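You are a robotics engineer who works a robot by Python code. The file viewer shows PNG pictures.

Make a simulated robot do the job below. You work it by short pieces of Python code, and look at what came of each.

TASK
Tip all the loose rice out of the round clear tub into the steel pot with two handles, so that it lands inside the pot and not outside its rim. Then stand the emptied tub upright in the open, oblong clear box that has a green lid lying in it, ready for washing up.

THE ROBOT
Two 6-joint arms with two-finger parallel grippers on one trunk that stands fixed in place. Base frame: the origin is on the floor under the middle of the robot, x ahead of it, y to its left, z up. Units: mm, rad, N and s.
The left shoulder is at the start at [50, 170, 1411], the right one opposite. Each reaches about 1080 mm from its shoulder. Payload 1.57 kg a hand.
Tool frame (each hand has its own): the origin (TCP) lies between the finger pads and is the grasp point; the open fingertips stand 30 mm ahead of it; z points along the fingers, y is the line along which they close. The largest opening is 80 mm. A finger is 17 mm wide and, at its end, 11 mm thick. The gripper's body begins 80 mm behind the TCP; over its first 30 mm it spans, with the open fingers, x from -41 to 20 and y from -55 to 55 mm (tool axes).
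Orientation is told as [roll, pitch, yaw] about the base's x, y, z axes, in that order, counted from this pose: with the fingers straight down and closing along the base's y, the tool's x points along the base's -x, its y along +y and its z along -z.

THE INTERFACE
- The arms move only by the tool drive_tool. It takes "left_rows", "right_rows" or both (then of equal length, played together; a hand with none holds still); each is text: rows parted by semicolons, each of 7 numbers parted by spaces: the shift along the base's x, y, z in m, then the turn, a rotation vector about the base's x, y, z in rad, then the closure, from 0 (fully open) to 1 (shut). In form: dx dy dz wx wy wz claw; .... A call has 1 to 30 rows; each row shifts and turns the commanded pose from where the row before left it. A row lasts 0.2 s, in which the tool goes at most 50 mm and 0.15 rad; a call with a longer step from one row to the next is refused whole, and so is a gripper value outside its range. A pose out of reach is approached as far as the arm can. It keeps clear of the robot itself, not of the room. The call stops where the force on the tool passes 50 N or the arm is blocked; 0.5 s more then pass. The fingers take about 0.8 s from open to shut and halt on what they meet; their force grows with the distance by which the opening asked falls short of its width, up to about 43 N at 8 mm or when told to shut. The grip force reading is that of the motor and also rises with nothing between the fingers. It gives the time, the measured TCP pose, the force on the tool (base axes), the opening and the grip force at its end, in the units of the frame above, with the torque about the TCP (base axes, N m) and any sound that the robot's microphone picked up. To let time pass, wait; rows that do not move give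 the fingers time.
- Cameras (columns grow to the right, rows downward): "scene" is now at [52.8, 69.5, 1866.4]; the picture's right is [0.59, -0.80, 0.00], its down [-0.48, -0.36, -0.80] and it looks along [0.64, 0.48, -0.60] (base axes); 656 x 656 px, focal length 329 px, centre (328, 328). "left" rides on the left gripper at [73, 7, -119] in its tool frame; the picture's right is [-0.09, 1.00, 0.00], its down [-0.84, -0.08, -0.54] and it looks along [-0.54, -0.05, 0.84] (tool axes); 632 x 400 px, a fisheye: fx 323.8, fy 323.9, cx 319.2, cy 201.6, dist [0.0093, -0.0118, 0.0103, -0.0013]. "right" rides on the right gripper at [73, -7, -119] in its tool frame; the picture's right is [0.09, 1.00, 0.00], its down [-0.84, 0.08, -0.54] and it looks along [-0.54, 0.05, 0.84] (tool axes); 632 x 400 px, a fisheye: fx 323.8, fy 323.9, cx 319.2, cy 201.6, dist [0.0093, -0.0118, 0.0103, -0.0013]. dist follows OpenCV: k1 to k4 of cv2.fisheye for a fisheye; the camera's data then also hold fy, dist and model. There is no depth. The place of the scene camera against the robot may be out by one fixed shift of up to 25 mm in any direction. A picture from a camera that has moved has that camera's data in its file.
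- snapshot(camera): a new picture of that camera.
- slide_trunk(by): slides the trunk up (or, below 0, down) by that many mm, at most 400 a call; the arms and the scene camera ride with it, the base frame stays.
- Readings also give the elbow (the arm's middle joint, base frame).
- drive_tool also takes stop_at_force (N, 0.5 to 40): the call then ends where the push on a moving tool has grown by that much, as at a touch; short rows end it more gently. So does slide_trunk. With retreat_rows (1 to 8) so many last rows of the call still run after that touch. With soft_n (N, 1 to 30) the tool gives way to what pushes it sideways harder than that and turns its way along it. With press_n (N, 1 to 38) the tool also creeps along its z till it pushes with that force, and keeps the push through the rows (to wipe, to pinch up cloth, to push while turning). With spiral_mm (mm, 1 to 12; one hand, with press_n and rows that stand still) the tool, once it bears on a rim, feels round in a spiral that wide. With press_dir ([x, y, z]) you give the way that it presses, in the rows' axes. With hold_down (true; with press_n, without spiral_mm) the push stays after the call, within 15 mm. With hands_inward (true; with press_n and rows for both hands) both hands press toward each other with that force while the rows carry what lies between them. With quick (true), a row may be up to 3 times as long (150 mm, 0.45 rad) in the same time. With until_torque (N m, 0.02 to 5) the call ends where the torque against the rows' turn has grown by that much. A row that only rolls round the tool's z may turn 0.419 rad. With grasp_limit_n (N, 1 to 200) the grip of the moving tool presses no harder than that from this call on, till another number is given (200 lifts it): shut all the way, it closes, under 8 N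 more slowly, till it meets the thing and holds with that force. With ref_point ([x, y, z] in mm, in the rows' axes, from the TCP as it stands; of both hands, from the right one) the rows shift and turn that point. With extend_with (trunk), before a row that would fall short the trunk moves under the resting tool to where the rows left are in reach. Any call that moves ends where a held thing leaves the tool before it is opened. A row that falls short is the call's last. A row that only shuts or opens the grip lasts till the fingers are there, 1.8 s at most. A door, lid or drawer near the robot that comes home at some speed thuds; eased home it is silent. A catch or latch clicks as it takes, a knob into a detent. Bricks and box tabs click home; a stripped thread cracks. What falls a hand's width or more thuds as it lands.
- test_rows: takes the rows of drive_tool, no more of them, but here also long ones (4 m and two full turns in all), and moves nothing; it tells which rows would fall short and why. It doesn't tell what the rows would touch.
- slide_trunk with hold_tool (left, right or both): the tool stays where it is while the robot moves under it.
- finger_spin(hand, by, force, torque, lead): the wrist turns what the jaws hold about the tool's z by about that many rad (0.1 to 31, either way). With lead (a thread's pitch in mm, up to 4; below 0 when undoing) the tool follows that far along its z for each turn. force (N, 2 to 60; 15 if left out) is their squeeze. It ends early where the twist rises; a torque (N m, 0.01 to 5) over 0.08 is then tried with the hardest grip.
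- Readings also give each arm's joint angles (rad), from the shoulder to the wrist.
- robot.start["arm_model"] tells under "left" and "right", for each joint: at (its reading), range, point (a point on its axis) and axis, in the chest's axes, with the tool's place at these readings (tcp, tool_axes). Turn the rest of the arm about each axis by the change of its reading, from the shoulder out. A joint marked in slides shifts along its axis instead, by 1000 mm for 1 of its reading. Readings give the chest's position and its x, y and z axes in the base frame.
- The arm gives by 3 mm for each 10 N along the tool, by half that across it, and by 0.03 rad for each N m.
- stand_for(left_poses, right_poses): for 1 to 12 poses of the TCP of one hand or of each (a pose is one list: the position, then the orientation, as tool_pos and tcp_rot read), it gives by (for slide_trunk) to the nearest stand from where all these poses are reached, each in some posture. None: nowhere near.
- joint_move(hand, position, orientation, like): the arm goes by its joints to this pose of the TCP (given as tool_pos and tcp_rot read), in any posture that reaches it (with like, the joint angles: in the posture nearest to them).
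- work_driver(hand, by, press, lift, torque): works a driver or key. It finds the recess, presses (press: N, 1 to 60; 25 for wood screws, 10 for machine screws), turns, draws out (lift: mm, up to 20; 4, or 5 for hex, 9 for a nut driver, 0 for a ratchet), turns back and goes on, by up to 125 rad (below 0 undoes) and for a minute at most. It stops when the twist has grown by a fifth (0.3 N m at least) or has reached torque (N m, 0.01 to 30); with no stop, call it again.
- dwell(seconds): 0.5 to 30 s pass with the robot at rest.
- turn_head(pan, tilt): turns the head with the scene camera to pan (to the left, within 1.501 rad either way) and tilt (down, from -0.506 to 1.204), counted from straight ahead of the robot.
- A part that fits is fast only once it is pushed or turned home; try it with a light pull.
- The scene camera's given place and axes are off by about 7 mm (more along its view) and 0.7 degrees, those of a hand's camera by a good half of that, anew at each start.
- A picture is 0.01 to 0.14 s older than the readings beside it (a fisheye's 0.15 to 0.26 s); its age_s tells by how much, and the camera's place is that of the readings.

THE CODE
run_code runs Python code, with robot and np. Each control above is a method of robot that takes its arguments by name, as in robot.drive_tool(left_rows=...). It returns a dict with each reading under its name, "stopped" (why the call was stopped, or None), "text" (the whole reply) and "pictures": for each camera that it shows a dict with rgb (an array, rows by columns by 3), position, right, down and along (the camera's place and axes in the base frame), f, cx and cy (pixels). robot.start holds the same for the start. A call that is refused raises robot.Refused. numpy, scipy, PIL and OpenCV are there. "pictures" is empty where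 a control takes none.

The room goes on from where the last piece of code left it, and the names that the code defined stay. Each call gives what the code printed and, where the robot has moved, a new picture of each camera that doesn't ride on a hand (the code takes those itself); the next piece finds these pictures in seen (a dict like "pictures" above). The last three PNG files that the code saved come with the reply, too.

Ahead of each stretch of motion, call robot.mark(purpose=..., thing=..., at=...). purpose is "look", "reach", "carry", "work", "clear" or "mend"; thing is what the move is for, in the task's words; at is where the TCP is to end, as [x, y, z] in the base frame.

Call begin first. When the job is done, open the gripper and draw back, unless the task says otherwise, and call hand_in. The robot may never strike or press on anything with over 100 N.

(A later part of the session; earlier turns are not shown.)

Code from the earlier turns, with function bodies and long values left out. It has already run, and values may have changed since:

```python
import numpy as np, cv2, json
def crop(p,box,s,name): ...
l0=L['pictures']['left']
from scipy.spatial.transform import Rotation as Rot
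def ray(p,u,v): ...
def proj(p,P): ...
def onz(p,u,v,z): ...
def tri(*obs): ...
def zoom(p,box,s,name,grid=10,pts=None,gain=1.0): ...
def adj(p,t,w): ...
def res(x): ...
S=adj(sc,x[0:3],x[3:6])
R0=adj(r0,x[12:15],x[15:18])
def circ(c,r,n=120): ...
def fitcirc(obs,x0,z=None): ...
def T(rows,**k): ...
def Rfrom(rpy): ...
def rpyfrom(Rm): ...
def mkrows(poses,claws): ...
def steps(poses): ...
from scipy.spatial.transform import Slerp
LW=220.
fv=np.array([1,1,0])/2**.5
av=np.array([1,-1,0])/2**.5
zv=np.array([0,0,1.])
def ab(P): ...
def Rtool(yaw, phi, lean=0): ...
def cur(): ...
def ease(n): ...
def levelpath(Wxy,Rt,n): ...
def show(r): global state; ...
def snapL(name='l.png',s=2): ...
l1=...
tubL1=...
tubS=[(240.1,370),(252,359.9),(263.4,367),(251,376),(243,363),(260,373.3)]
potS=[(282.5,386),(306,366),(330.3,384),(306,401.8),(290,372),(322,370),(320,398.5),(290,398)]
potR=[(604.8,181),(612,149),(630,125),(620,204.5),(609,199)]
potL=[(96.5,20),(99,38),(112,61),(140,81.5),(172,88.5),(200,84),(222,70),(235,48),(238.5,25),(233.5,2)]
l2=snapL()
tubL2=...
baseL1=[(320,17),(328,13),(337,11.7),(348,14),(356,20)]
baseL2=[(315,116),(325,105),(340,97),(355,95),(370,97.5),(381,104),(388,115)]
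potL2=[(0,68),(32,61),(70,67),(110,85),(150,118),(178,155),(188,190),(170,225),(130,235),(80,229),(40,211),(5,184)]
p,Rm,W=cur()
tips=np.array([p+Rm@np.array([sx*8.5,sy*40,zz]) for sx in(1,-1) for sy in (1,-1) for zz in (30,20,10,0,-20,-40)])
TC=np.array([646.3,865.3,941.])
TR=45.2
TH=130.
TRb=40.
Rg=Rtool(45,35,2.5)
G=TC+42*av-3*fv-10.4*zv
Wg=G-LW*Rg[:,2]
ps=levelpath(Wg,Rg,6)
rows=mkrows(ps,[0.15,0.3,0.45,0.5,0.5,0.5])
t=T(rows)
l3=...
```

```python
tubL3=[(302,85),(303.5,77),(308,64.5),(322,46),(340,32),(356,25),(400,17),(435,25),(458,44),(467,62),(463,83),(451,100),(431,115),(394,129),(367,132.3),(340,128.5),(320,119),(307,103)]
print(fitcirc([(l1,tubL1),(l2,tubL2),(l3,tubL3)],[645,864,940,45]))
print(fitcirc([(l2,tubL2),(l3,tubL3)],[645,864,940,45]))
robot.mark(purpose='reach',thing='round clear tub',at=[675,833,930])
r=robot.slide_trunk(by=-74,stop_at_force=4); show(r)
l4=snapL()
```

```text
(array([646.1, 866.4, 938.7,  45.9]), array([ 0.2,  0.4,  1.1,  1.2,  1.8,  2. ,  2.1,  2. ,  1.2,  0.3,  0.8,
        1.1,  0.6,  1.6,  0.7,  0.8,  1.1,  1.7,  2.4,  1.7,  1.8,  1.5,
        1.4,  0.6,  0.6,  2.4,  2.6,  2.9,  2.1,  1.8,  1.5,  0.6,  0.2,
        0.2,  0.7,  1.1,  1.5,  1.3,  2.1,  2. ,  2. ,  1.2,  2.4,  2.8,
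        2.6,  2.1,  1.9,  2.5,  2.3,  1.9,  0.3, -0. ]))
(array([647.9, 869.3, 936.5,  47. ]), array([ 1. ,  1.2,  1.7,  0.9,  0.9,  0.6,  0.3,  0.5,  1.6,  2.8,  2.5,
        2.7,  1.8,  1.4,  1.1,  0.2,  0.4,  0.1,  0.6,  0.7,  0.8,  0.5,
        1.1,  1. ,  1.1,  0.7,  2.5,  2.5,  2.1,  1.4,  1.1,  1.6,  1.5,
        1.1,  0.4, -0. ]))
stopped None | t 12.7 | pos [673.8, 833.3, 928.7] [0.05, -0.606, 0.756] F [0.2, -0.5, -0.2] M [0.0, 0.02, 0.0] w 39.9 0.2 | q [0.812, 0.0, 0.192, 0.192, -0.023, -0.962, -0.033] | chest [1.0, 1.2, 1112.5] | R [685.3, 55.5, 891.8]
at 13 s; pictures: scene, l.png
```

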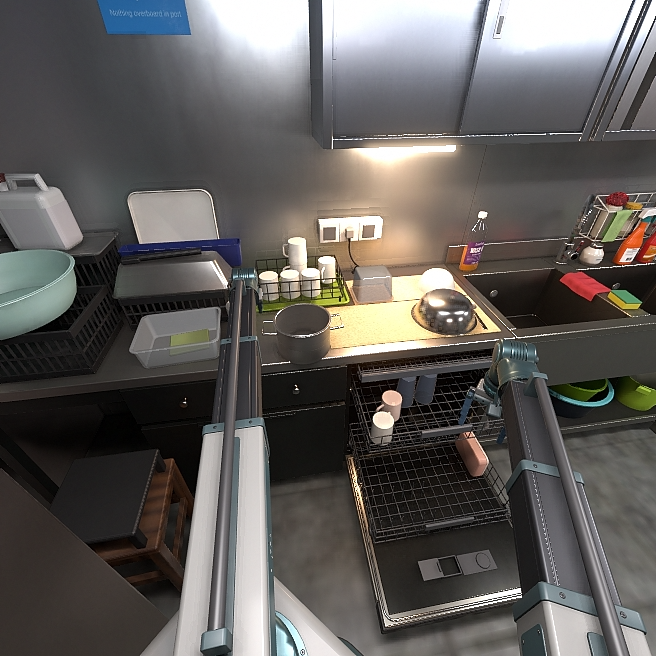

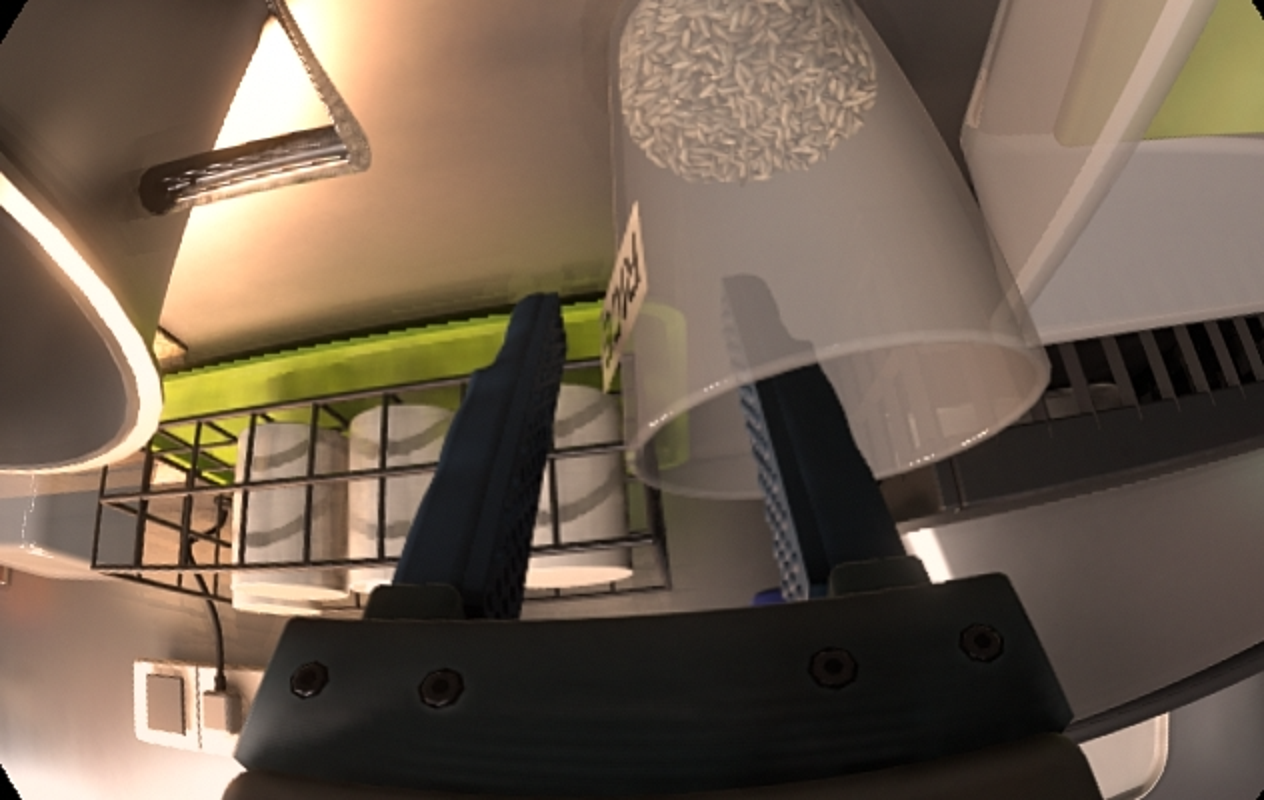

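```python
robot.mark(purpose='reach',thing='round clear tub',at=[674,833,929])
r=robot.drive_tool(left_rows="0 0 0 0 0 0 0.65; 0 0 0 0 0 0 0.8; 0 0 0 0 0 0 1; 0 0 0 0 0 0 1"); show(r)
l5=snapL()
zoom(l5,(270,0,560,280),4,'a.png',grid=20,gain=1.2,pts=[circ(TC,TR,40),circ(TC-TH*zv,TRb,40)])
```

```text
stopped None | t 14.7 | pos [672.6, 832.3, 929.3] [0.058, -0.605, 0.75] F [0.3, 0.4, 3.7] M [-0.03, 0.23, 0.01] w 11.4 42.9 | q [0.812, 0.0, 0.19, 0.19, -0.028, -0.962, -0.035] | chest [1.5, 1.4, 1111.7] | R [685.3, 55.5, 891.4]
at 15 s; pictures: scene, l.png, a.png
```

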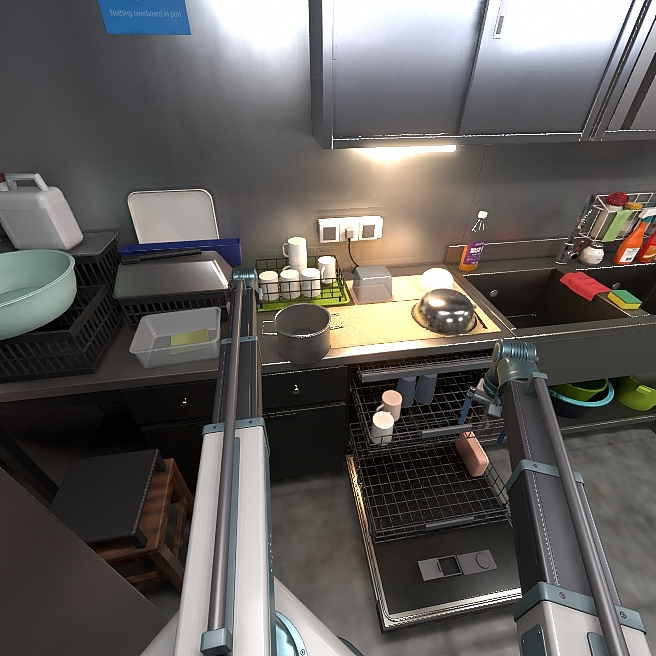

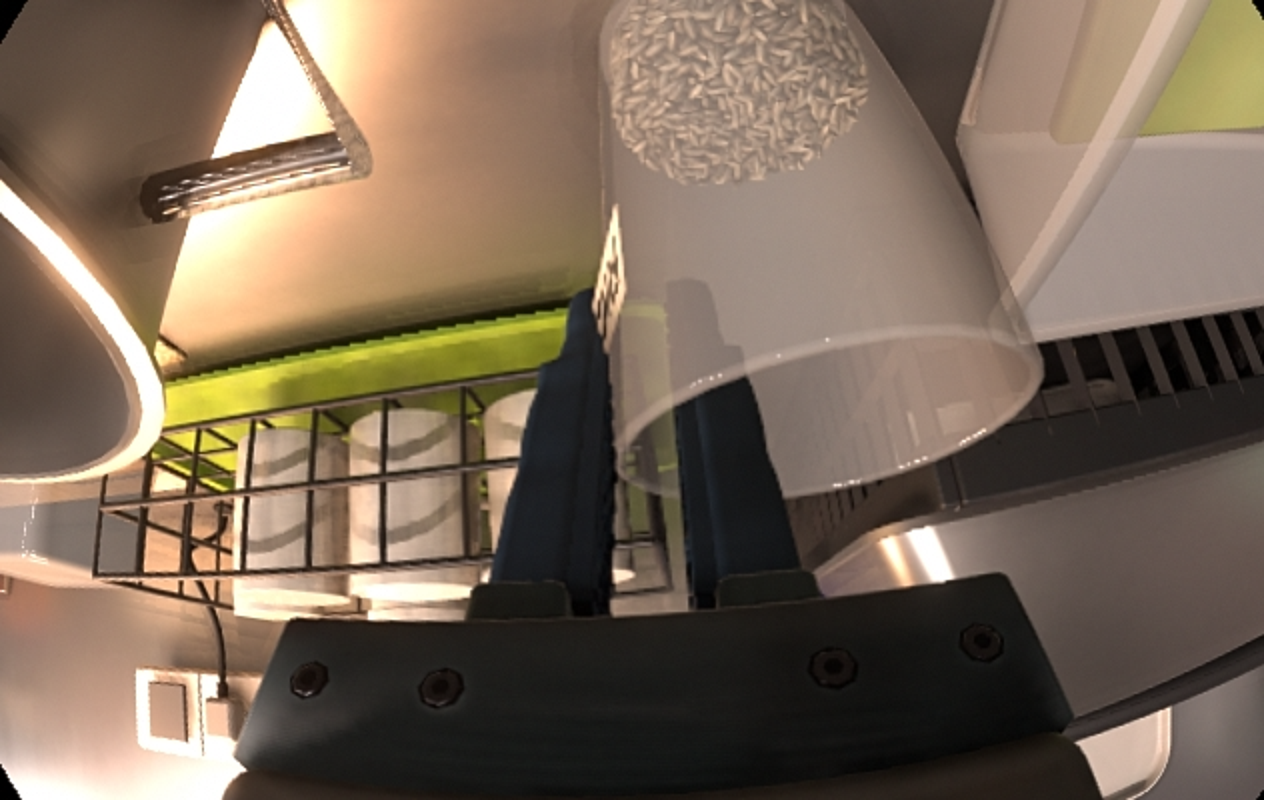

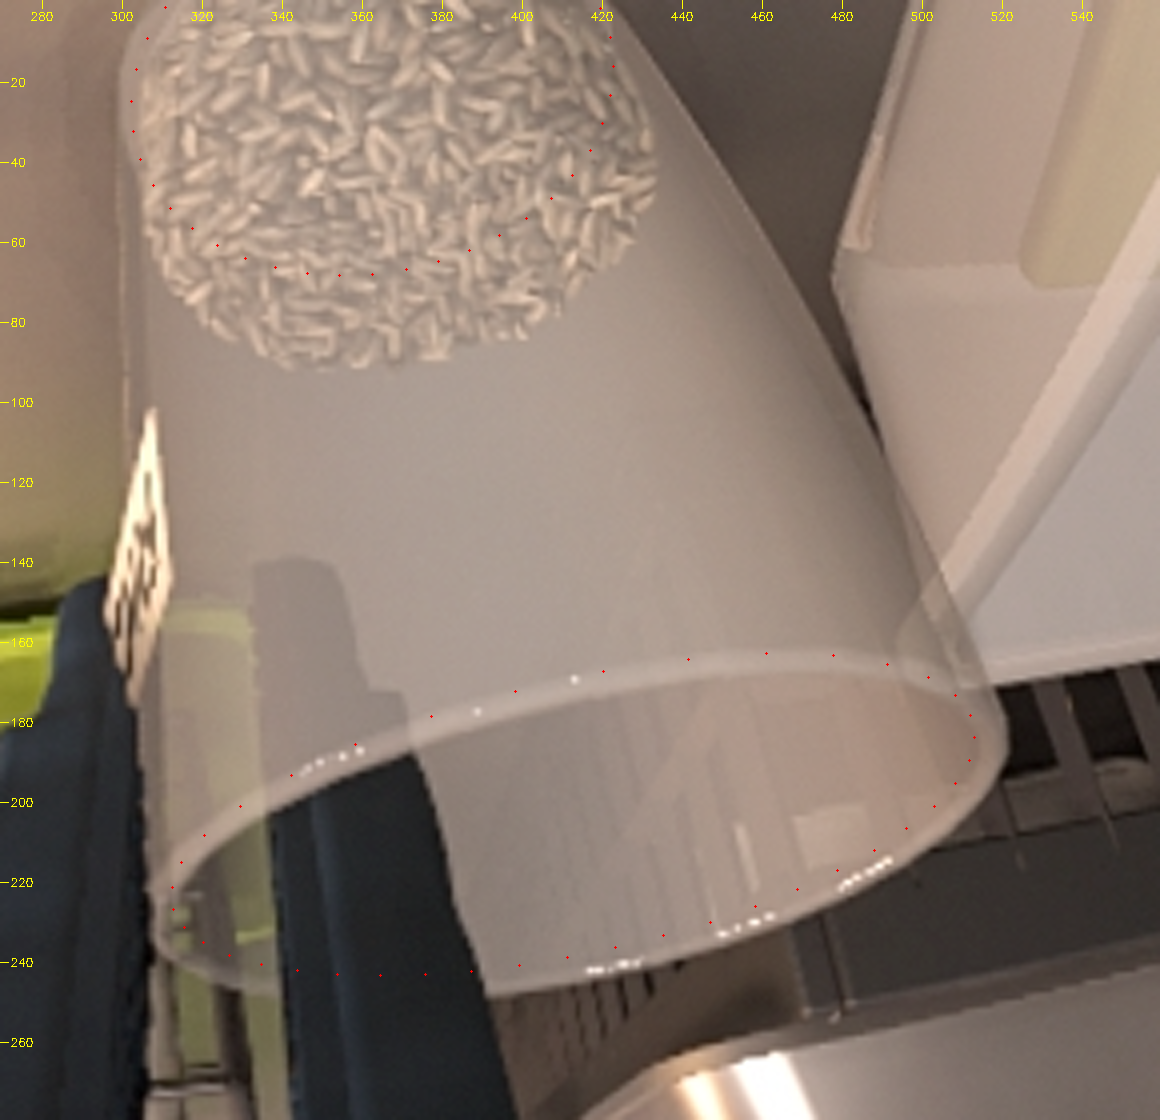

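```python
p,Rm,W=cur()
TC2=np.array([645.0,863.5,941.5])
tub_p=Rm.T@(TC2-p); tub_R=Rm.T.copy()   # tub frame in tool frame (tub axes = base axes at pick)
print('tub in tool',tub_p,'wrist rel mouth',ab(W-TC2),'hw',W[2])
PC=np.array([717.,646.,933.])
SH=np.array([51.,171.])
def tubpts():
    o=[circ([0,0,-h],46.5-6.5*h/TH,36) for h in np.linspace(0,TH,14)]
    return np.concatenate(o)
TP=tubpts()
def handpts():
    o=[]
    for z in np.linspace(-80,30,8):
        t=17 if z>5 else 32
        o+=[[sx*10,sy*t,z] for sx in(1,-1) for sy in (1,-1)]
    for z in (-80,-95,-110,-140):
        o+=[[x,y,z] for x in(-41,-10,20) for y in np.linspace(-55,55,5)]
    for z in np.linspace(-140,-270,6): o+=list(circ([0,0,z],55,12))
    o+=[[73+dx,7+dy,-119+dz] for dx in(-28,0,28) for dy in(-28,0,28) for dz in(-30,0,18)]
    return np.array(o,float)
HP=handpts()
def boxd(Q,lo,hi): return np.linalg.norm(np.maximum(np.maximum(np.array(lo)-Q,Q-np.array(hi)),0),axis=1)
def clear(P):
    Q=np.stack([P@av,P@fv,P[:,2]],1)
    d={}
    d['pot']=np.hypot(np.maximum(np.linalg.norm(P[:,:2]-PC[:2],axis=1)-96,0),np.maximum(P[:,2]-935,0)).min()
    d['hand']=boxd(Q,[-88,915,900],[185,1015,920]).min()
    d['box']=boxd(Q,[-510,895,800],[-215,1130,912]).min()
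    d['rack']=boxd(Q,[-135,1180,800],[260,1500,1050]).min()
    d['crate']=boxd(Q,[-650,1140,800],[-200,1500,1020]).min()
    d['top']=P[:,2].min()-812
    return d
def tubpose(p,Rm): return p+Rm@tub_p, Rm@tub_R
def lipof(p,Rm):
    c,Rt=tubpose(p,Rm); u=Rt[:,2]; d=-zv+u*u[2]; n=np.linalg.norm(d)
    return c+45.5*d/max(n,1e-6), np.degrees(np.arccos(np.clip(u[2],-1,1)))
def joints(p,Rm):
    W=p-LW*Rm[:,2]; d=W[:2]-SH; q1=np.arctan2(d[1],d[0]); r=np.array([np.cos(q1),np.sin(q1),0]); t=np.array([-r[1],r[0],0]); z=Rm[:,2]
    pit=np.arccos(z@r); roll=np.arctan2(z@t,-z[2])
    ax=np.cross(z,r); ax/=np.linalg.norm(ax); ax=-ax
    q7=np.arctan2(np.cross(ax,Rm[:,1])@z,ax@Rm[:,1])
    return np.array([q1,np.linalg.norm(d),roll,pit,q7])
def report(ps,every=1):
    for i,(p,Rm) in enumerate(ps):
        if i%every and i!=len(ps)-1: continue
        c,Rt=tubpose(p,Rm); lip,th=lipof(p,Rm)
        ct=clear(c+TP@Rt.T); ch=clear(p+HP@Rm.T)
        kt=min(ct,key=ct.get); kh=min(ch,key=ch.get)
        print(i,'th %.0f'%th,'lip',ab(lip-PC).round(),'tub',kt,round(ct[kt]),'hand',kh,round(ch[kh]),'q',joints(p,Rm).round(2))
wrel=tub_R.T@(np.array([0,0,-LW])-tub_p); azw=np.degrees(np.arctan2(wrel[1],wrel[0])); print(wrel,azw)
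def pourR(th,psi,head):
    # psi: angle of the wrist about the tub axis from the top side
    spin=(head+180-psi)-azw
    h=np.radians(head); axis=np.array([-np.sin(h),np.cos(h),0])
    Rt=Rot.from_rotvec(axis*np.radians(th)).as_matrix()@Rot.from_euler('z',spin,degrees=True).as_matrix()
    return Rt@tub_R.T
def pourpose(th,psi,head,back,hw):
    Rm=pourR(th,psi,head); h=np.radians(head); lipxy=PC[:2]-back*np.array([np.cos(h),np.sin(h)])
    lip,_=lipof(np.zeros(3),Rm)
    return np.array([lipxy[0]-lip[0],lipxy[1]-lip[1],hw+LW*Rm[2,2]]),Rm
print(joints(p,Rm))
pp=[pourpose(th,np.interp(th,[72,130,140],[97,10,0]),135,22,1050) for th in np.arange(72,141,4)]
report(pp); print(steps(pp).max(0))
```

```text
tub in tool [-7.82104443 42.11821608 -6.99479367] wrist rel mouth [  49.9 -127.8  168.4] hw 1109.946188115231
[ -55.10772724 -125.67955638  168.44618812] -113.67639628936222
[8.10650866e-01 7.82106321e+02 2.85436542e-02 9.63955391e-01
 3.36085607e-02]
0 th 72 lip [22.  0. 38.] tub pot 14 hand pot 42 q [ 7.8000e-01  6.7063e+02 -1.5400e+00  1.0200e+00  5.9000e-01]
1 th 76 lip [22. -0. 34.] tub pot 17 hand pot 51 q [ 7.8000e-01  6.6961e+02 -1.5400e+00  9.9000e-01  4.7000e-01]
2 th 80 lip [22.  0. 31.] tub pot 19 hand pot 54 q [ 7.800e-01  6.701e+02 -1.550e+00  9.800e-01  3.500e-01]
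3 th 84 lip [22. -0. 28.] tub pot 21 hand pot 54 q [ 7.9000e-01  6.7211e+02 -1.5400e+00  9.7000e-01  2.2000e-01]
4 th 88 lip [22. -0. 26.] tub pot 23 hand pot 55 q [ 8.0000e-01  6.7563e+02 -1.5400e+00  9.8000e-01  1.0000e-01]
5 th 92 lip [22. -0. 24.] tub pot 21 hand pot 56 q [ 8.1000e-01  6.8065e+02 -1.5400e+00  9.9000e-01 -3.0000e-02]
6 th 96 lip [22. -0. 23.] tub pot 20 hand pot 51 q [ 8.2000e-01  6.8714e+02 -1.5400e+00  1.0100e+00 -1.6000e-01]
7 th 100 lip [22. -0. 24.] tub pot 21 hand pot 48 q [ 8.3000e-01  6.9506e+02 -1.5400e+00  1.0400e+00 -2.8000e-01]
8 th 104 lip [22. -0. 26.] tub pot 23 hand pot 45 q [ 8.4000e-01  7.0433e+02 -1.5500e+00  1.0800e+00 -4.0000e-01]
9 th 108 lip [22. -0. 30.] tub pot 27 hand pot 45 q [ 8.5000e-01  7.1485e+02 -1.5600e+00  1.1200e+00 -5.2000e-01]
10 th 112 lip [22.  0. 36.] tub pot 33 hand pot 46 q [ 8.6000e-01  7.2648e+02 -1.5700e+00  1.1700e+00 -6.3000e-01]
11 th 116 lip [22. -0. 44.] tub pot 41 hand pot 49 q [  0.87 739.07  -1.59   1.22  -0.74]
12 th 120 lip [22. -0. 54.] tub pot 51 hand pot 54 q [  0.88 752.44  -1.62   1.27  -0.85]
13 th 124 lip [22. -0. 66.] tub pot 63 hand pot 59 q [  0.89 766.38  -1.65   1.33  -0.95]
14 th 128 lip [22.  0. 80.] tub pot 77 hand pot 67 q [  0.9  780.69  -1.69   1.39  -1.05]
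15 th 132 lip [22.  0. 95.] tub pot 92 hand pot 75 q [  0.9  792.78  -1.74   1.43  -1.13]
16 th 136 lip [ 22.  -0. 112.] tub pot 109 hand box 74 q [  0.9  802.43  -1.8    1.47  -1.2 ]
17 th 140 lip [ 22.  -0. 129.] tub pot 126 hand box 73 q [  0.9  811.95  -1.85   1.51  -1.27]
[12.79606951  0.12583978]
at 15 s; pictures: none, as the robot has not moved
```

```python
np.set_printoptions(suppress=True)
def sm(s): s=np.clip(s,0,1); return s*s*(3-2*s)
def carry(hw,n,p_start,R_start,th1=72,psi1=97):
    c0,Rt0=tubpose(p_start,R_start)
    p1,R1=pourpose(th1,psi1,135,22,hw); c1,_=tubpose(p1,R1)
    sl=Slerp([0,1],Rot.from_matrix([R_start,R1]))
    out=[]
    for s in np.linspace(0,1,n+1):
        Rm=sl(np.clip(0.5*s**1.6+0.5*sm(s),0,1)).as_matrix(); c=c0+(c1-c0)*sm(s/0.85)
        q=c-Rm@tub_p; q[2]=hw+LW*Rm[2,2]; out.append((q,Rm))
    return out
p,Rm,W=cur()
D=130
cp=carry(W[2]+D,18,p+D*zv,Rm); report(cp); print(steps(cp).max(0))
robot.mark(purpose='carry',thing='round clear tub',at=[float(v) for v in p+D*zv])
r=robot.slide_trunk(by=D); show(r)
l6=snapL()
```

```text
0 th 0 lip [-205.  103.  138.] tub box 36 hand crate 88 q [  0.81 782.11   0.03   0.96   0.03]
1 th 1 lip [-246.   91.  138.] tub box 38 hand crate 92 q [  0.81 780.15   0.01   0.96   0.04]
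2 th 2 lip [-238.   87.  136.] tub hand 37 hand rack 95 q [  0.81 774.93  -0.02   0.95   0.05]
3 th 5 lip [-225.   82.  134.] tub hand 27 hand rack 101 q [  0.8  767.06  -0.07   0.95   0.06]
4 th 8 lip [-208.   76.  132.] tub hand 22 hand rack 108 q [  0.8  757.16  -0.13   0.93   0.07]
5 th 12 lip [-188.   68.  130.] tub pot 18 hand pot 108 q [  0.79 745.81  -0.2    0.92   0.09]
6 th 16 lip [-166.   59.  130.] tub pot 12 hand pot 108 q [  0.78 733.59  -0.29   0.91   0.12]
7 th 20 lip [-142.   50.  130.] tub pot 10 hand pot 113 q [  0.77 721.07  -0.38   0.89   0.15]
8 th 25 lip [-117.   41.  132.] tub pot 15 hand pot 122 q [  0.76 708.77  -0.49   0.88   0.18]
9 th 30 lip [-92.  32. 136.] tub pot 24 hand pot 133 q [  0.75 697.19  -0.6    0.87   0.22]
10 th 35 lip [-67.  23. 142.] tub pot 37 hand pot 146 q [  0.74 686.75  -0.71   0.87   0.27]
11 th 41 lip [-45.  16. 149.] tub pot 52 hand pot 161 q [  0.74 677.84  -0.83   0.86   0.31]
12 th 46 lip [-24.   9. 158.] tub pot 70 hand pot 169 q [  0.73 670.78  -0.95   0.87   0.36]
13 th 51 lip [ -7.   4. 169.] tub pot 89 hand pot 177 q [  0.73 665.84  -1.07   0.88   0.41]
14 th 56 lip [  6.   0. 181.] tub pot 112 hand pot 185 q [  0.74 663.24  -1.18   0.9    0.46]
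15 th 60 lip [ 13.  -1. 193.] tub pot 136 hand pot 194 q [  0.75 663.21  -1.29   0.93   0.5 ]
16 th 65 lip [ 17.  -1. 205.] tub pot 158 hand pot 202 q [  0.76 665.38  -1.38   0.96   0.54]
17 th 69 lip [ 20.  -0. 217.] tub pot 179 hand pot 210 q [  0.77 667.97  -1.47   0.99   0.57]
18 th 72 lip [ 22.   0. 228.] tub pot 197 hand pot 218 q [  0.78 670.63  -1.54   1.02   0.59]
[27.34668917  0.09717821]
stopped None | t 16.7 | pos [673.8, 832.9, 1060.8] [0.053, -0.609, 0.752] F [0.5, -0.4, 0.6] M [0.04, 0.0, -0.05] w 0.0 33.2 | q [0.812, 0.0, 0.19, 0.19, -0.024, -0.958, -0.035] | chest [2.2, 2.4, 1240.6] | R [686.8, 55.6, 1021.0]
at 17 s; pictures: scene, l.png
```

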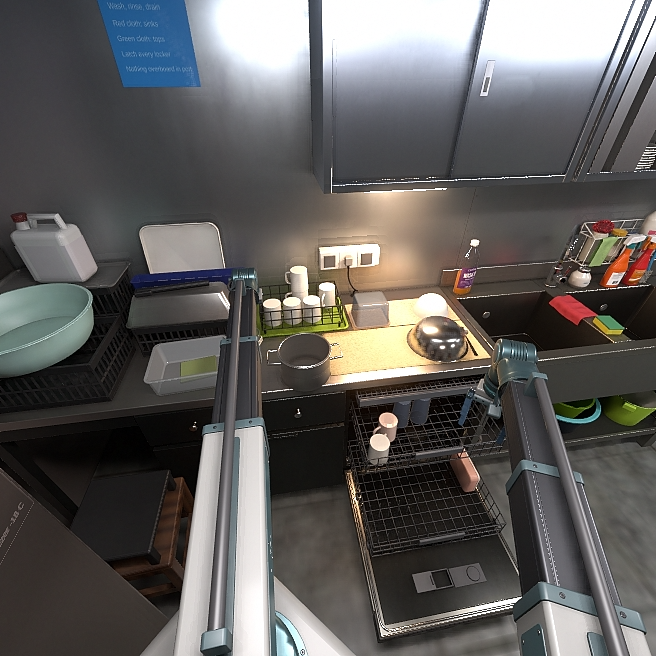

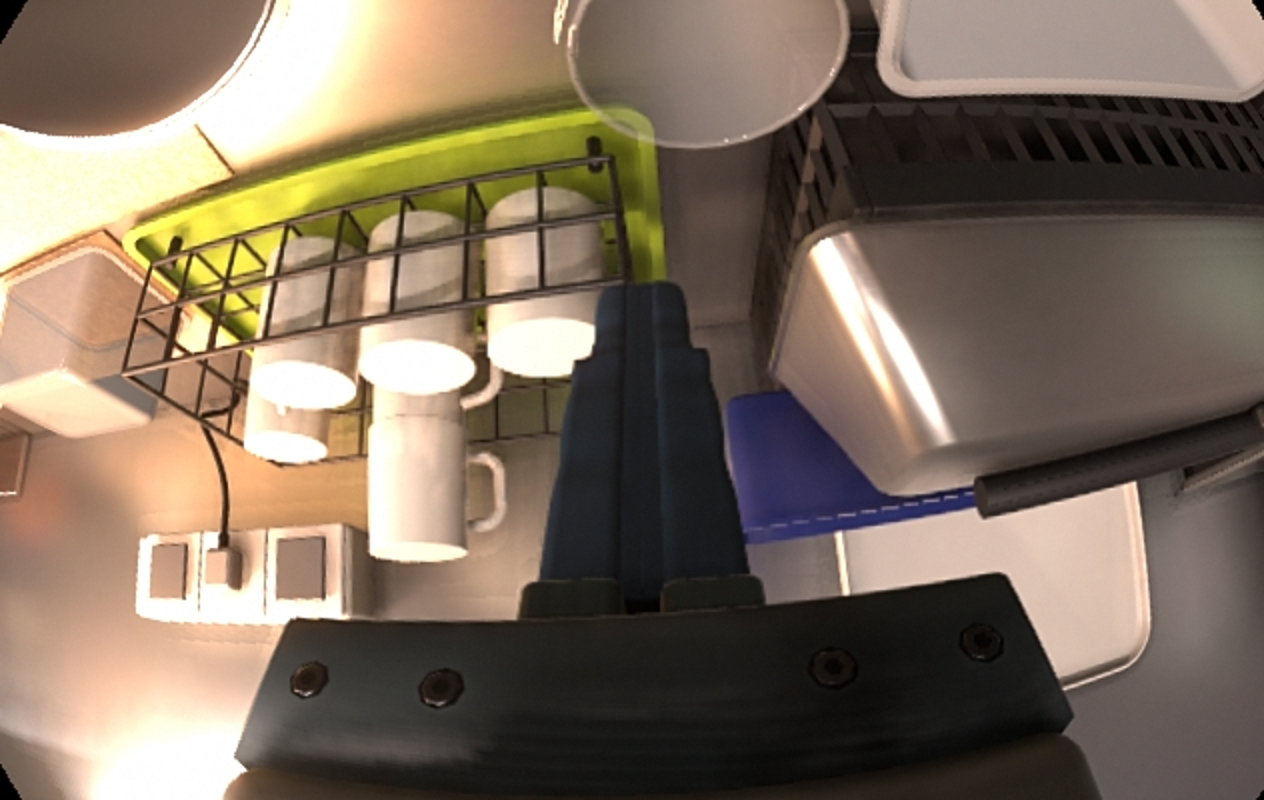

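```python
print(r['text'])
zoom(l6,(260,0,460,110),6,'a.png',gain=1.2,pts=[circ([646,866,938.7],45.9,40)])
zoom(seen['scene'],(130,300,360,420),5,'b.png',gain=1.4)
zoom(l5,(270,120,420,310),6,'c.png',gain=2.2)
```

```text
clock: 16.7
left_tool_pos: [673.8, 832.9, 1060.8]
left_tcp_rot: [0.053, -0.609, 0.752]
left_force: [0.5, -0.4, 0.6]
left_moment: [0.04, 0.0, -0.05]
left_gripper_width: 0.0
left_grip_force: 33.2
left_joint angles: [0.812, 0.0, 0.19, 0.19, -0.024, -0.958, -0.035]
left_elbow: [518.2, 663.8, 1238.5]
right_tool_pos: [686.8, 55.6, 1021.0]
right_tcp_rot: [-0.002, 0.002, 0.0]
right_force: [-0.3, 0.0, -0.6]
right_moment: [-0.03, -0.01, -0.01]
right_gripper_width: 79.9
right_grip_force: 0.2
right_joint angles: [-0.34, 0.0, 0.126, 0.147, 0.0, -1.571, 0.34]
right_elbow: [590.9, 21.3, 1241.5]
trunk travel left (down, up): [-747.0, 223.0]
chest position: [2.2, 2.4, 1240.6]
chest axes: [[1.0, 0.0, -0.0015], [0.0, 1.0, -0.0013], [0.0015, 0.0013, 1.0]]
head pan, tilt: [0.637, 0.642]
at 17 s; pictures: a.png, b.png, c.png
```

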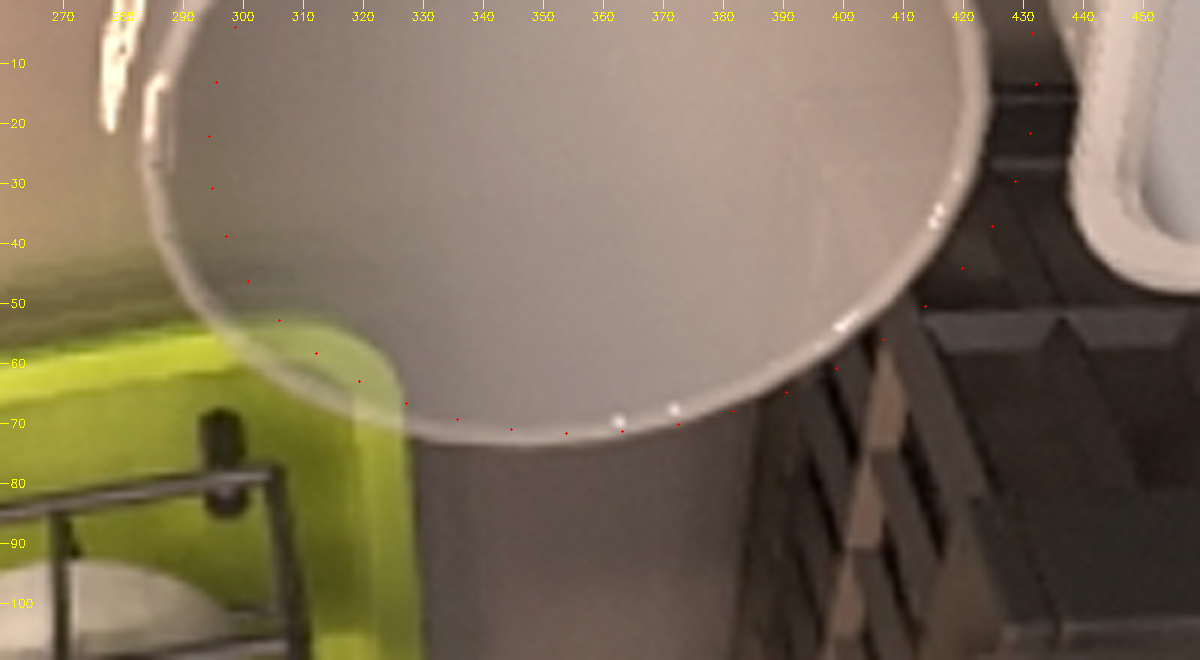

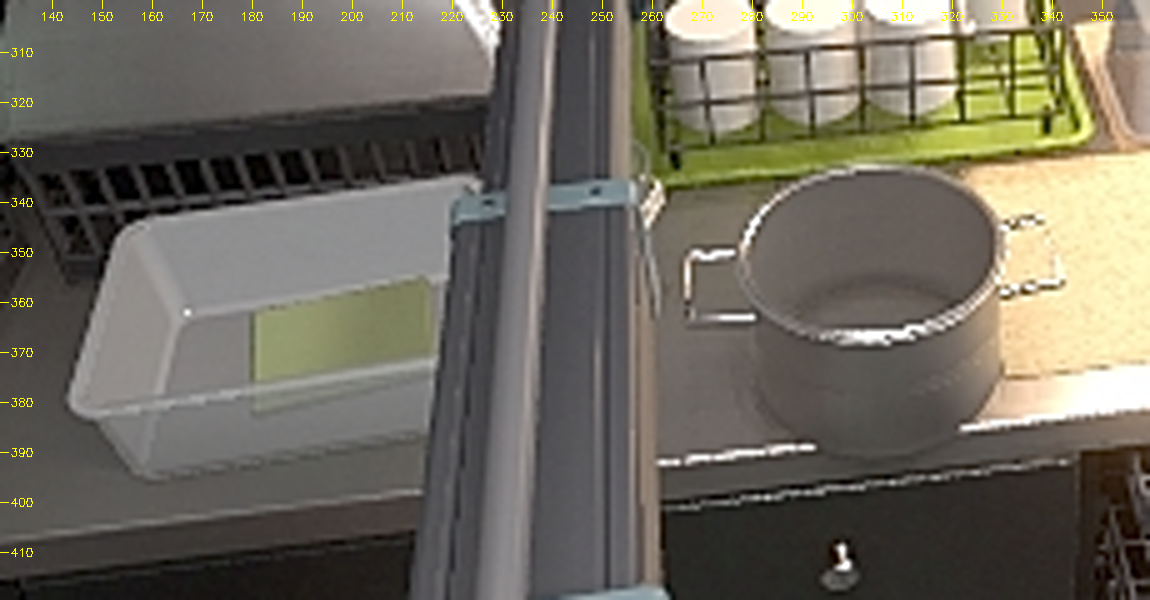

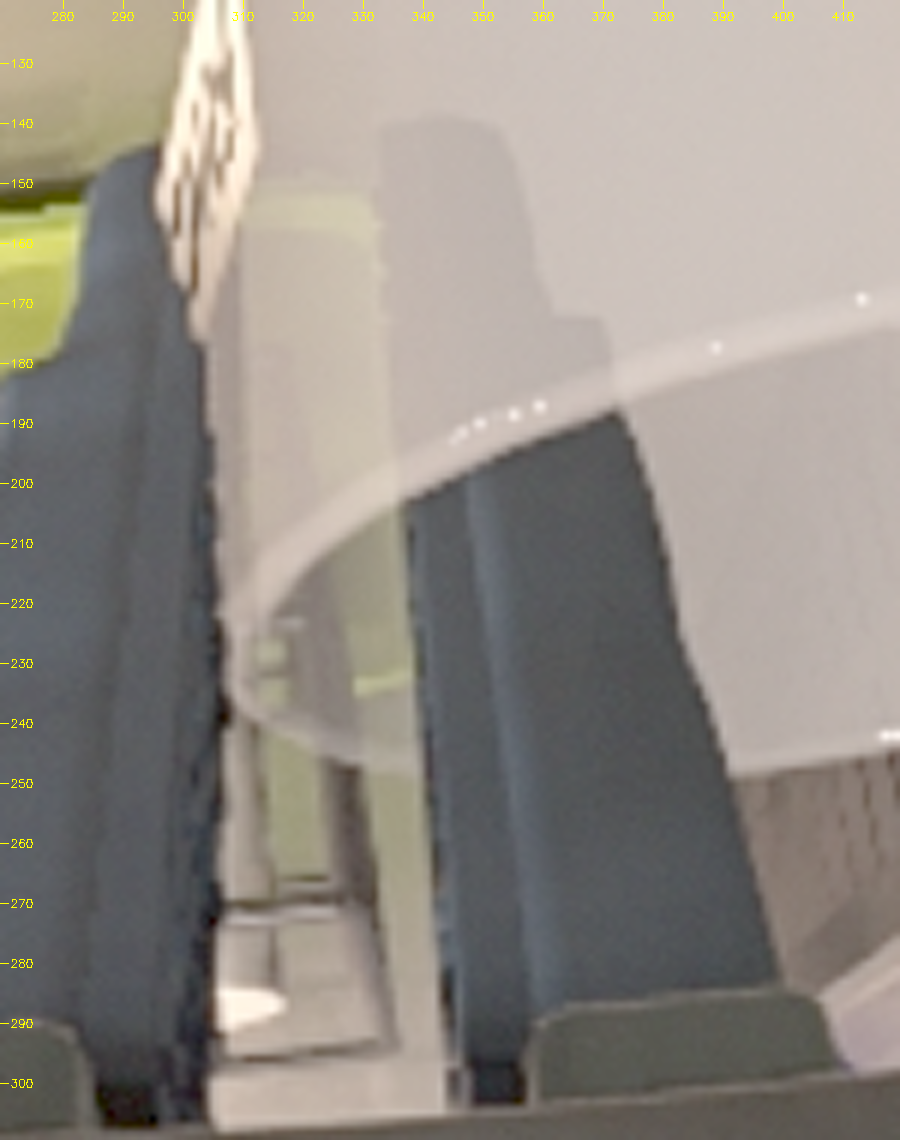

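```python
tubL6=[(294,1),(285.5,15),(284.5,28),(290,46),(303,61),(322,70),(345,72.7),(363,70.5),(385,63),(400,53.5),(415,36),(421.5,18),(421,3)]
print(fitcirc([(l6,tubL6)],[650,862,938.7,45.9],z=938.7))
TC=np.array([650.0,861.5,940.])
az=np.degrees(np.arctan2(*(TC[:2]-SH)[::-1])); print(az,np.linalg.norm(TC[:2]-SH))
beta=8
nout=np.array([np.cos(np.radians(az+180+beta)),np.sin(np.radians(az+180+beta)),0])
Rg=Rtool(az+90+beta,0,-2.5)
G=TC+44.3*nout-25*zv; Wg=G-LW*Rg[:,2]
print(Rg.round(3),G,ab(Wg-TC),np.linalg.norm(Wg[:2]-SH),nout,joints(G,Rg))
ps=levelpath(Wg,Rg,17); print(steps(ps).max(0)); print([ab(p+30*Rm[:,2]) for p,Rm in ps][::3])
rows=mkrows(ps,list(np.interp(range(17),[0,6],[0.9,0.55]))); t=T(rows); print(t)
if t.startswith('every') and steps(ps).max(0)[1]<0.149:
    robot.mark(purpose='mend',thing='round clear tub',at=[float(v) for v in ps[-1][0]])
    r=robot.drive_tool(left_rows=rows); show(r); print([l for l in r['text'].split('\n') if 'allow' in l])
    l7=snapL()
    zoom(l7,(130,0,430,220),4,'a.png',gain=1.2,pts=[circ(TC,45.7,40),circ(TC-TH*zv,TRb,40)])
```

```text
(array([651.4, 861.6, 938.7,  45.2]), array([2.1, 0.4, 0.4, 0.4, 1. , 0.8, 0.1, 0.6, 0.9, 0.9, 0.8, 0.3, 1.3,
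       0. ]))
49.05877591413481 914.1068044818395
[[ 0.839 -0.543  0.024]
 [-0.544 -0.838  0.037]
 [ 0.    -0.044 -0.999]] [625.91061633 824.32216259 915.        ] [ 11.3 -52.7 194.8] 860.7677368821874 [-0.54377841 -0.83922884  0.        ] [  0.84752285 860.76773688   0.00645288   1.52764259  -1.71927624]
[7.54469559 0.14043825]
[array([-113.5, 1082.6, 1036.2]), array([-131.6, 1079.3, 1028.8]), array([-151.6, 1069. , 1017.2]), array([-162.2, 1052.5, 1004.8]), array([-158.8, 1037.1,  995.9]), array([-147.5, 1028.7,  992. ])]
every row is in reach
stopped None | t 20.4 | pos [625.8, 824.3, 1018.9] [-0.036, -0.001, 2.564] F [-0.3, -0.1, 0.8] M [0.03, 0.03, -0.01] w 36.3 0.1 | q [0.848, 0.0, 0.23, 0.23, -0.007, -1.534, 1.716] | chest [2.1, 2.5, 1240.6] | R [686.7, 55.6, 1021.1]
["left joints allow a turn about the tool's z of: [4.712, -1.222]"]
at 20 s; pictures: scene, l.png, a.png
```

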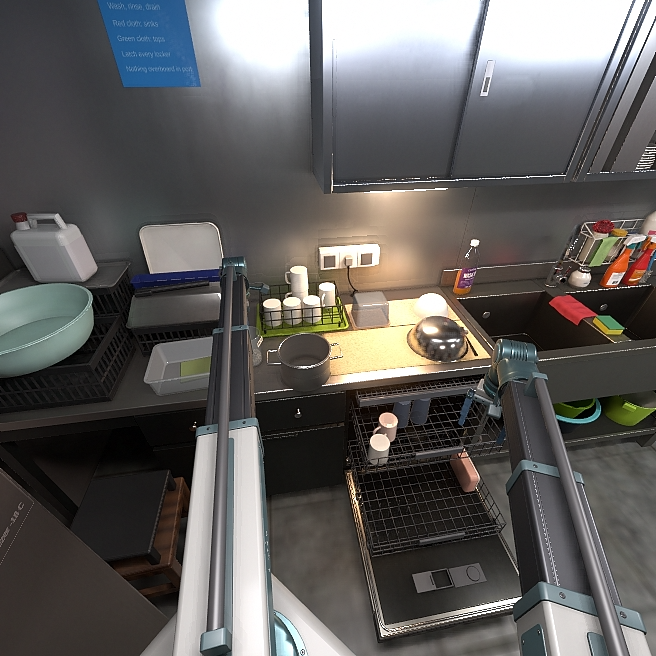

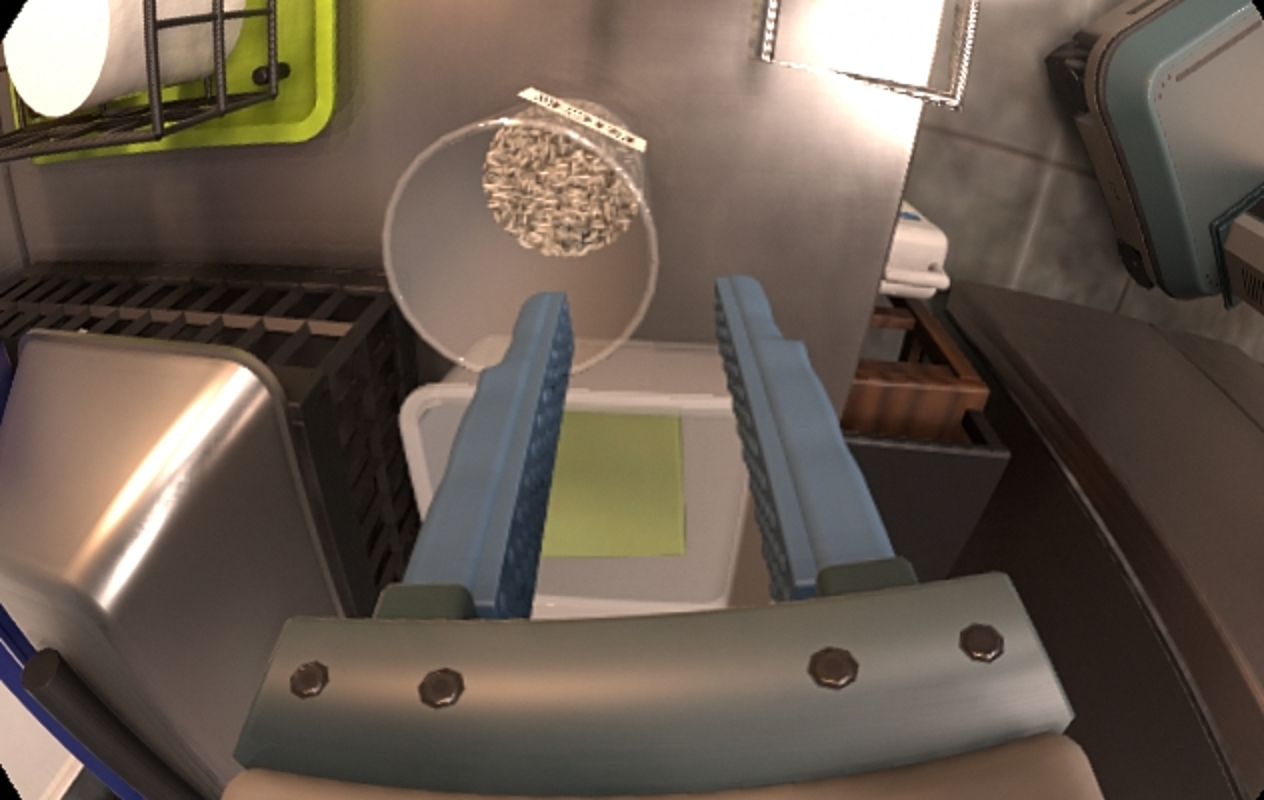

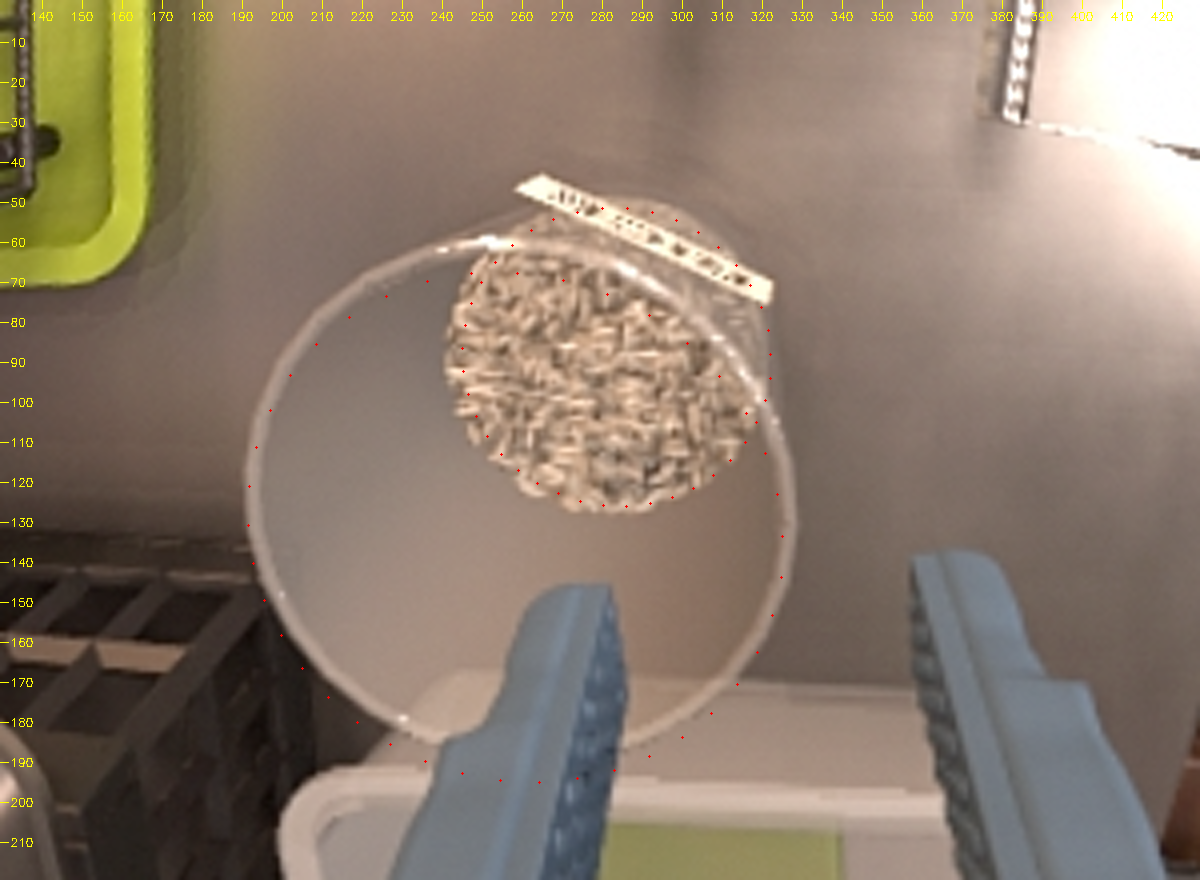

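```python
robot.mark(purpose='mend',thing='round clear tub',at=[626,824,915])
r=robot.slide_trunk(by=-104,stop_at_force=4); show(r)
l8=snapL('a.png')
if r['stopped'] is None:
    r=robot.drive_tool(left_rows="0 0 0 0 0 0 0.7; 0 0 0 0 0 0 0.85; 0 0 0 0 0 0 1; 0 0 0 0 0 0 1; 0 0 0 0 0 0 1"); show(r)
    l9=snapL()
```

```text
stopped None | t 27.4 | pos [625.7, 824.2, 916.3] [-0.036, -0.003, 2.562] F [0.0, -0.1, -0.6] M [0.0, -0.04, 0.01] w 36.3 0.1 | q [0.848, 0.0, 0.23, 0.23, -0.009, -1.534, 1.714] | chest [2.6, 1.3, 1137.8] | R [685.5, 53.8, 917.4]
stopped None | t 29.4 | pos [625.8, 824.0, 915.9] [-0.042, -0.003, 2.562] F [0.6, -1.2, 1.8] M [0.08, 0.09, 0.01] w 2.3 42.4 | q [0.848, 0.0, 0.23, 0.23, -0.009, -1.529, 1.714] | chest [1.4, 1.3, 1137.6] | R [686.2, 55.4, 916.5]
at 29 s; pictures: scene, a.png, l.png
```

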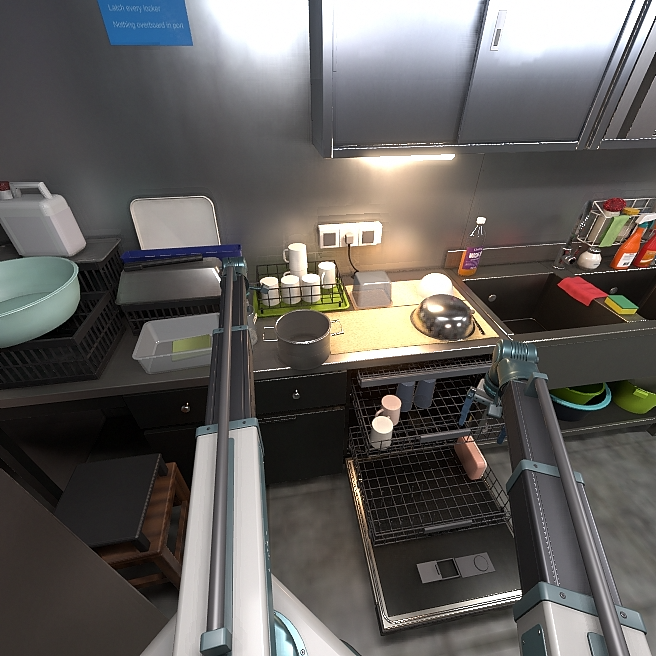

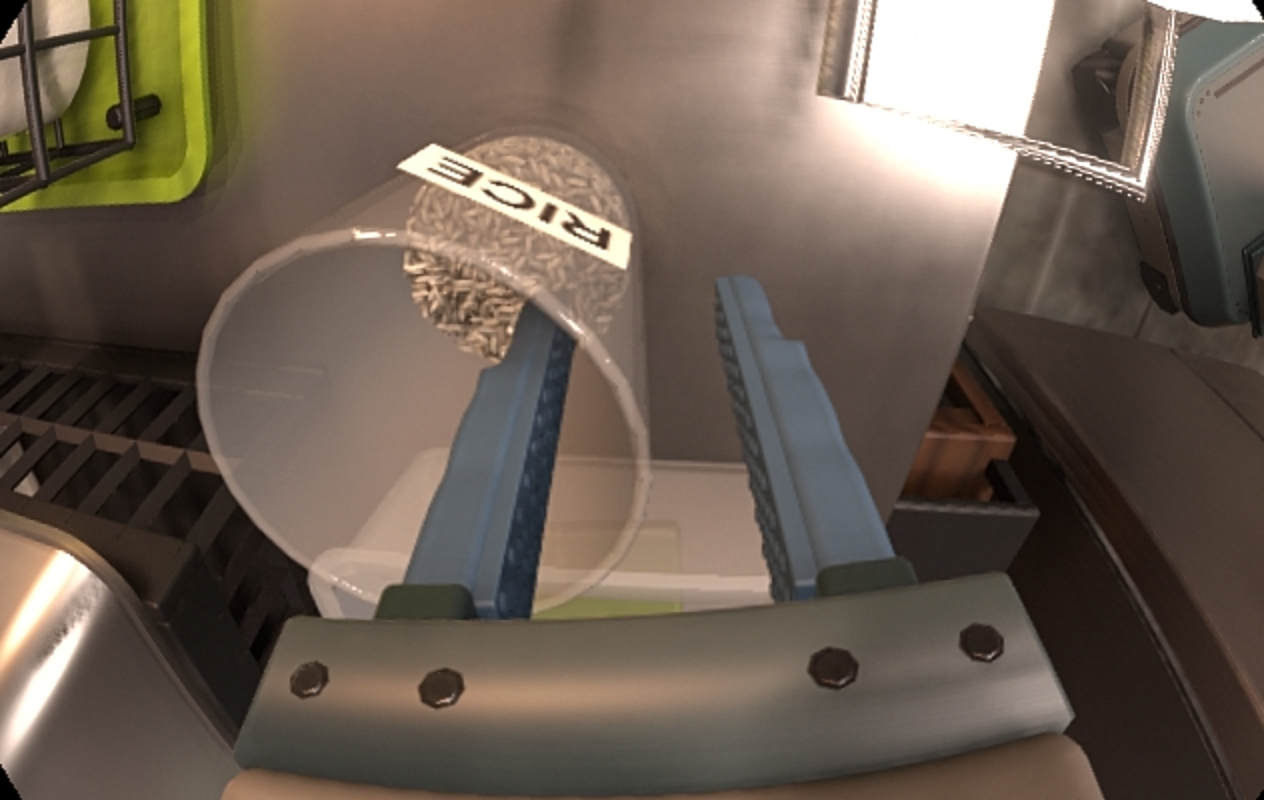

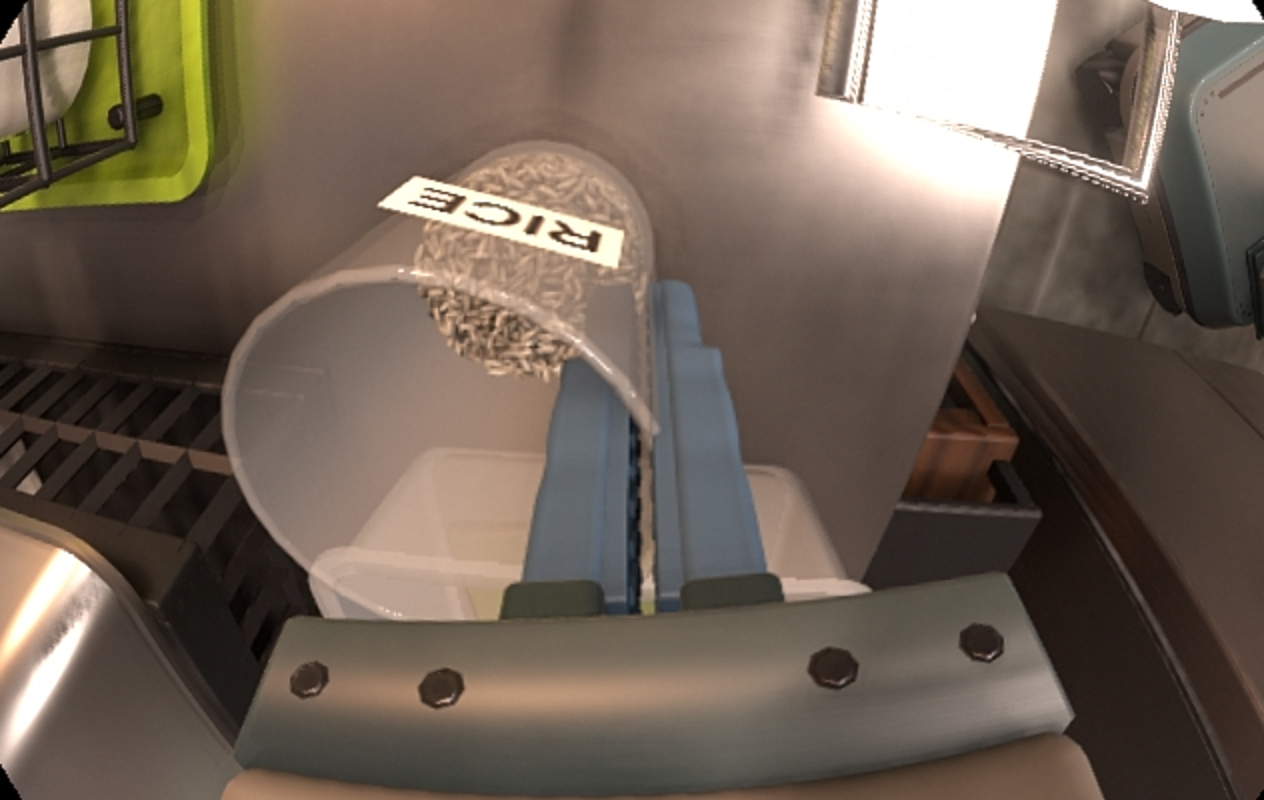

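```python
l9b=snapL('a.png')
robot.mark(purpose='carry',thing='round clear tub',at=[626,824,931])
r=robot.slide_trunk(by=15); show(r)
l10=snapL()
zoom(l10,(260,110,400,310),5,'c.png',gain=1.3)
```

```text
stopped None | t 30.3 | pos [624.1, 824.5, 929.4] [-0.039, -0.001, 2.563] F [0.6, 0.6, -1.5] M [-0.04, 0.04, 0.01] w 2.3 43.2 | q [0.848, 0.0, 0.23, 0.23, -0.005, -1.531, 1.714] | chest [0.9, 2.3, 1152.3] | R [685.2, 54.8, 931.7]
at 30 s; pictures: scene, a.png, l.png, c.png
```

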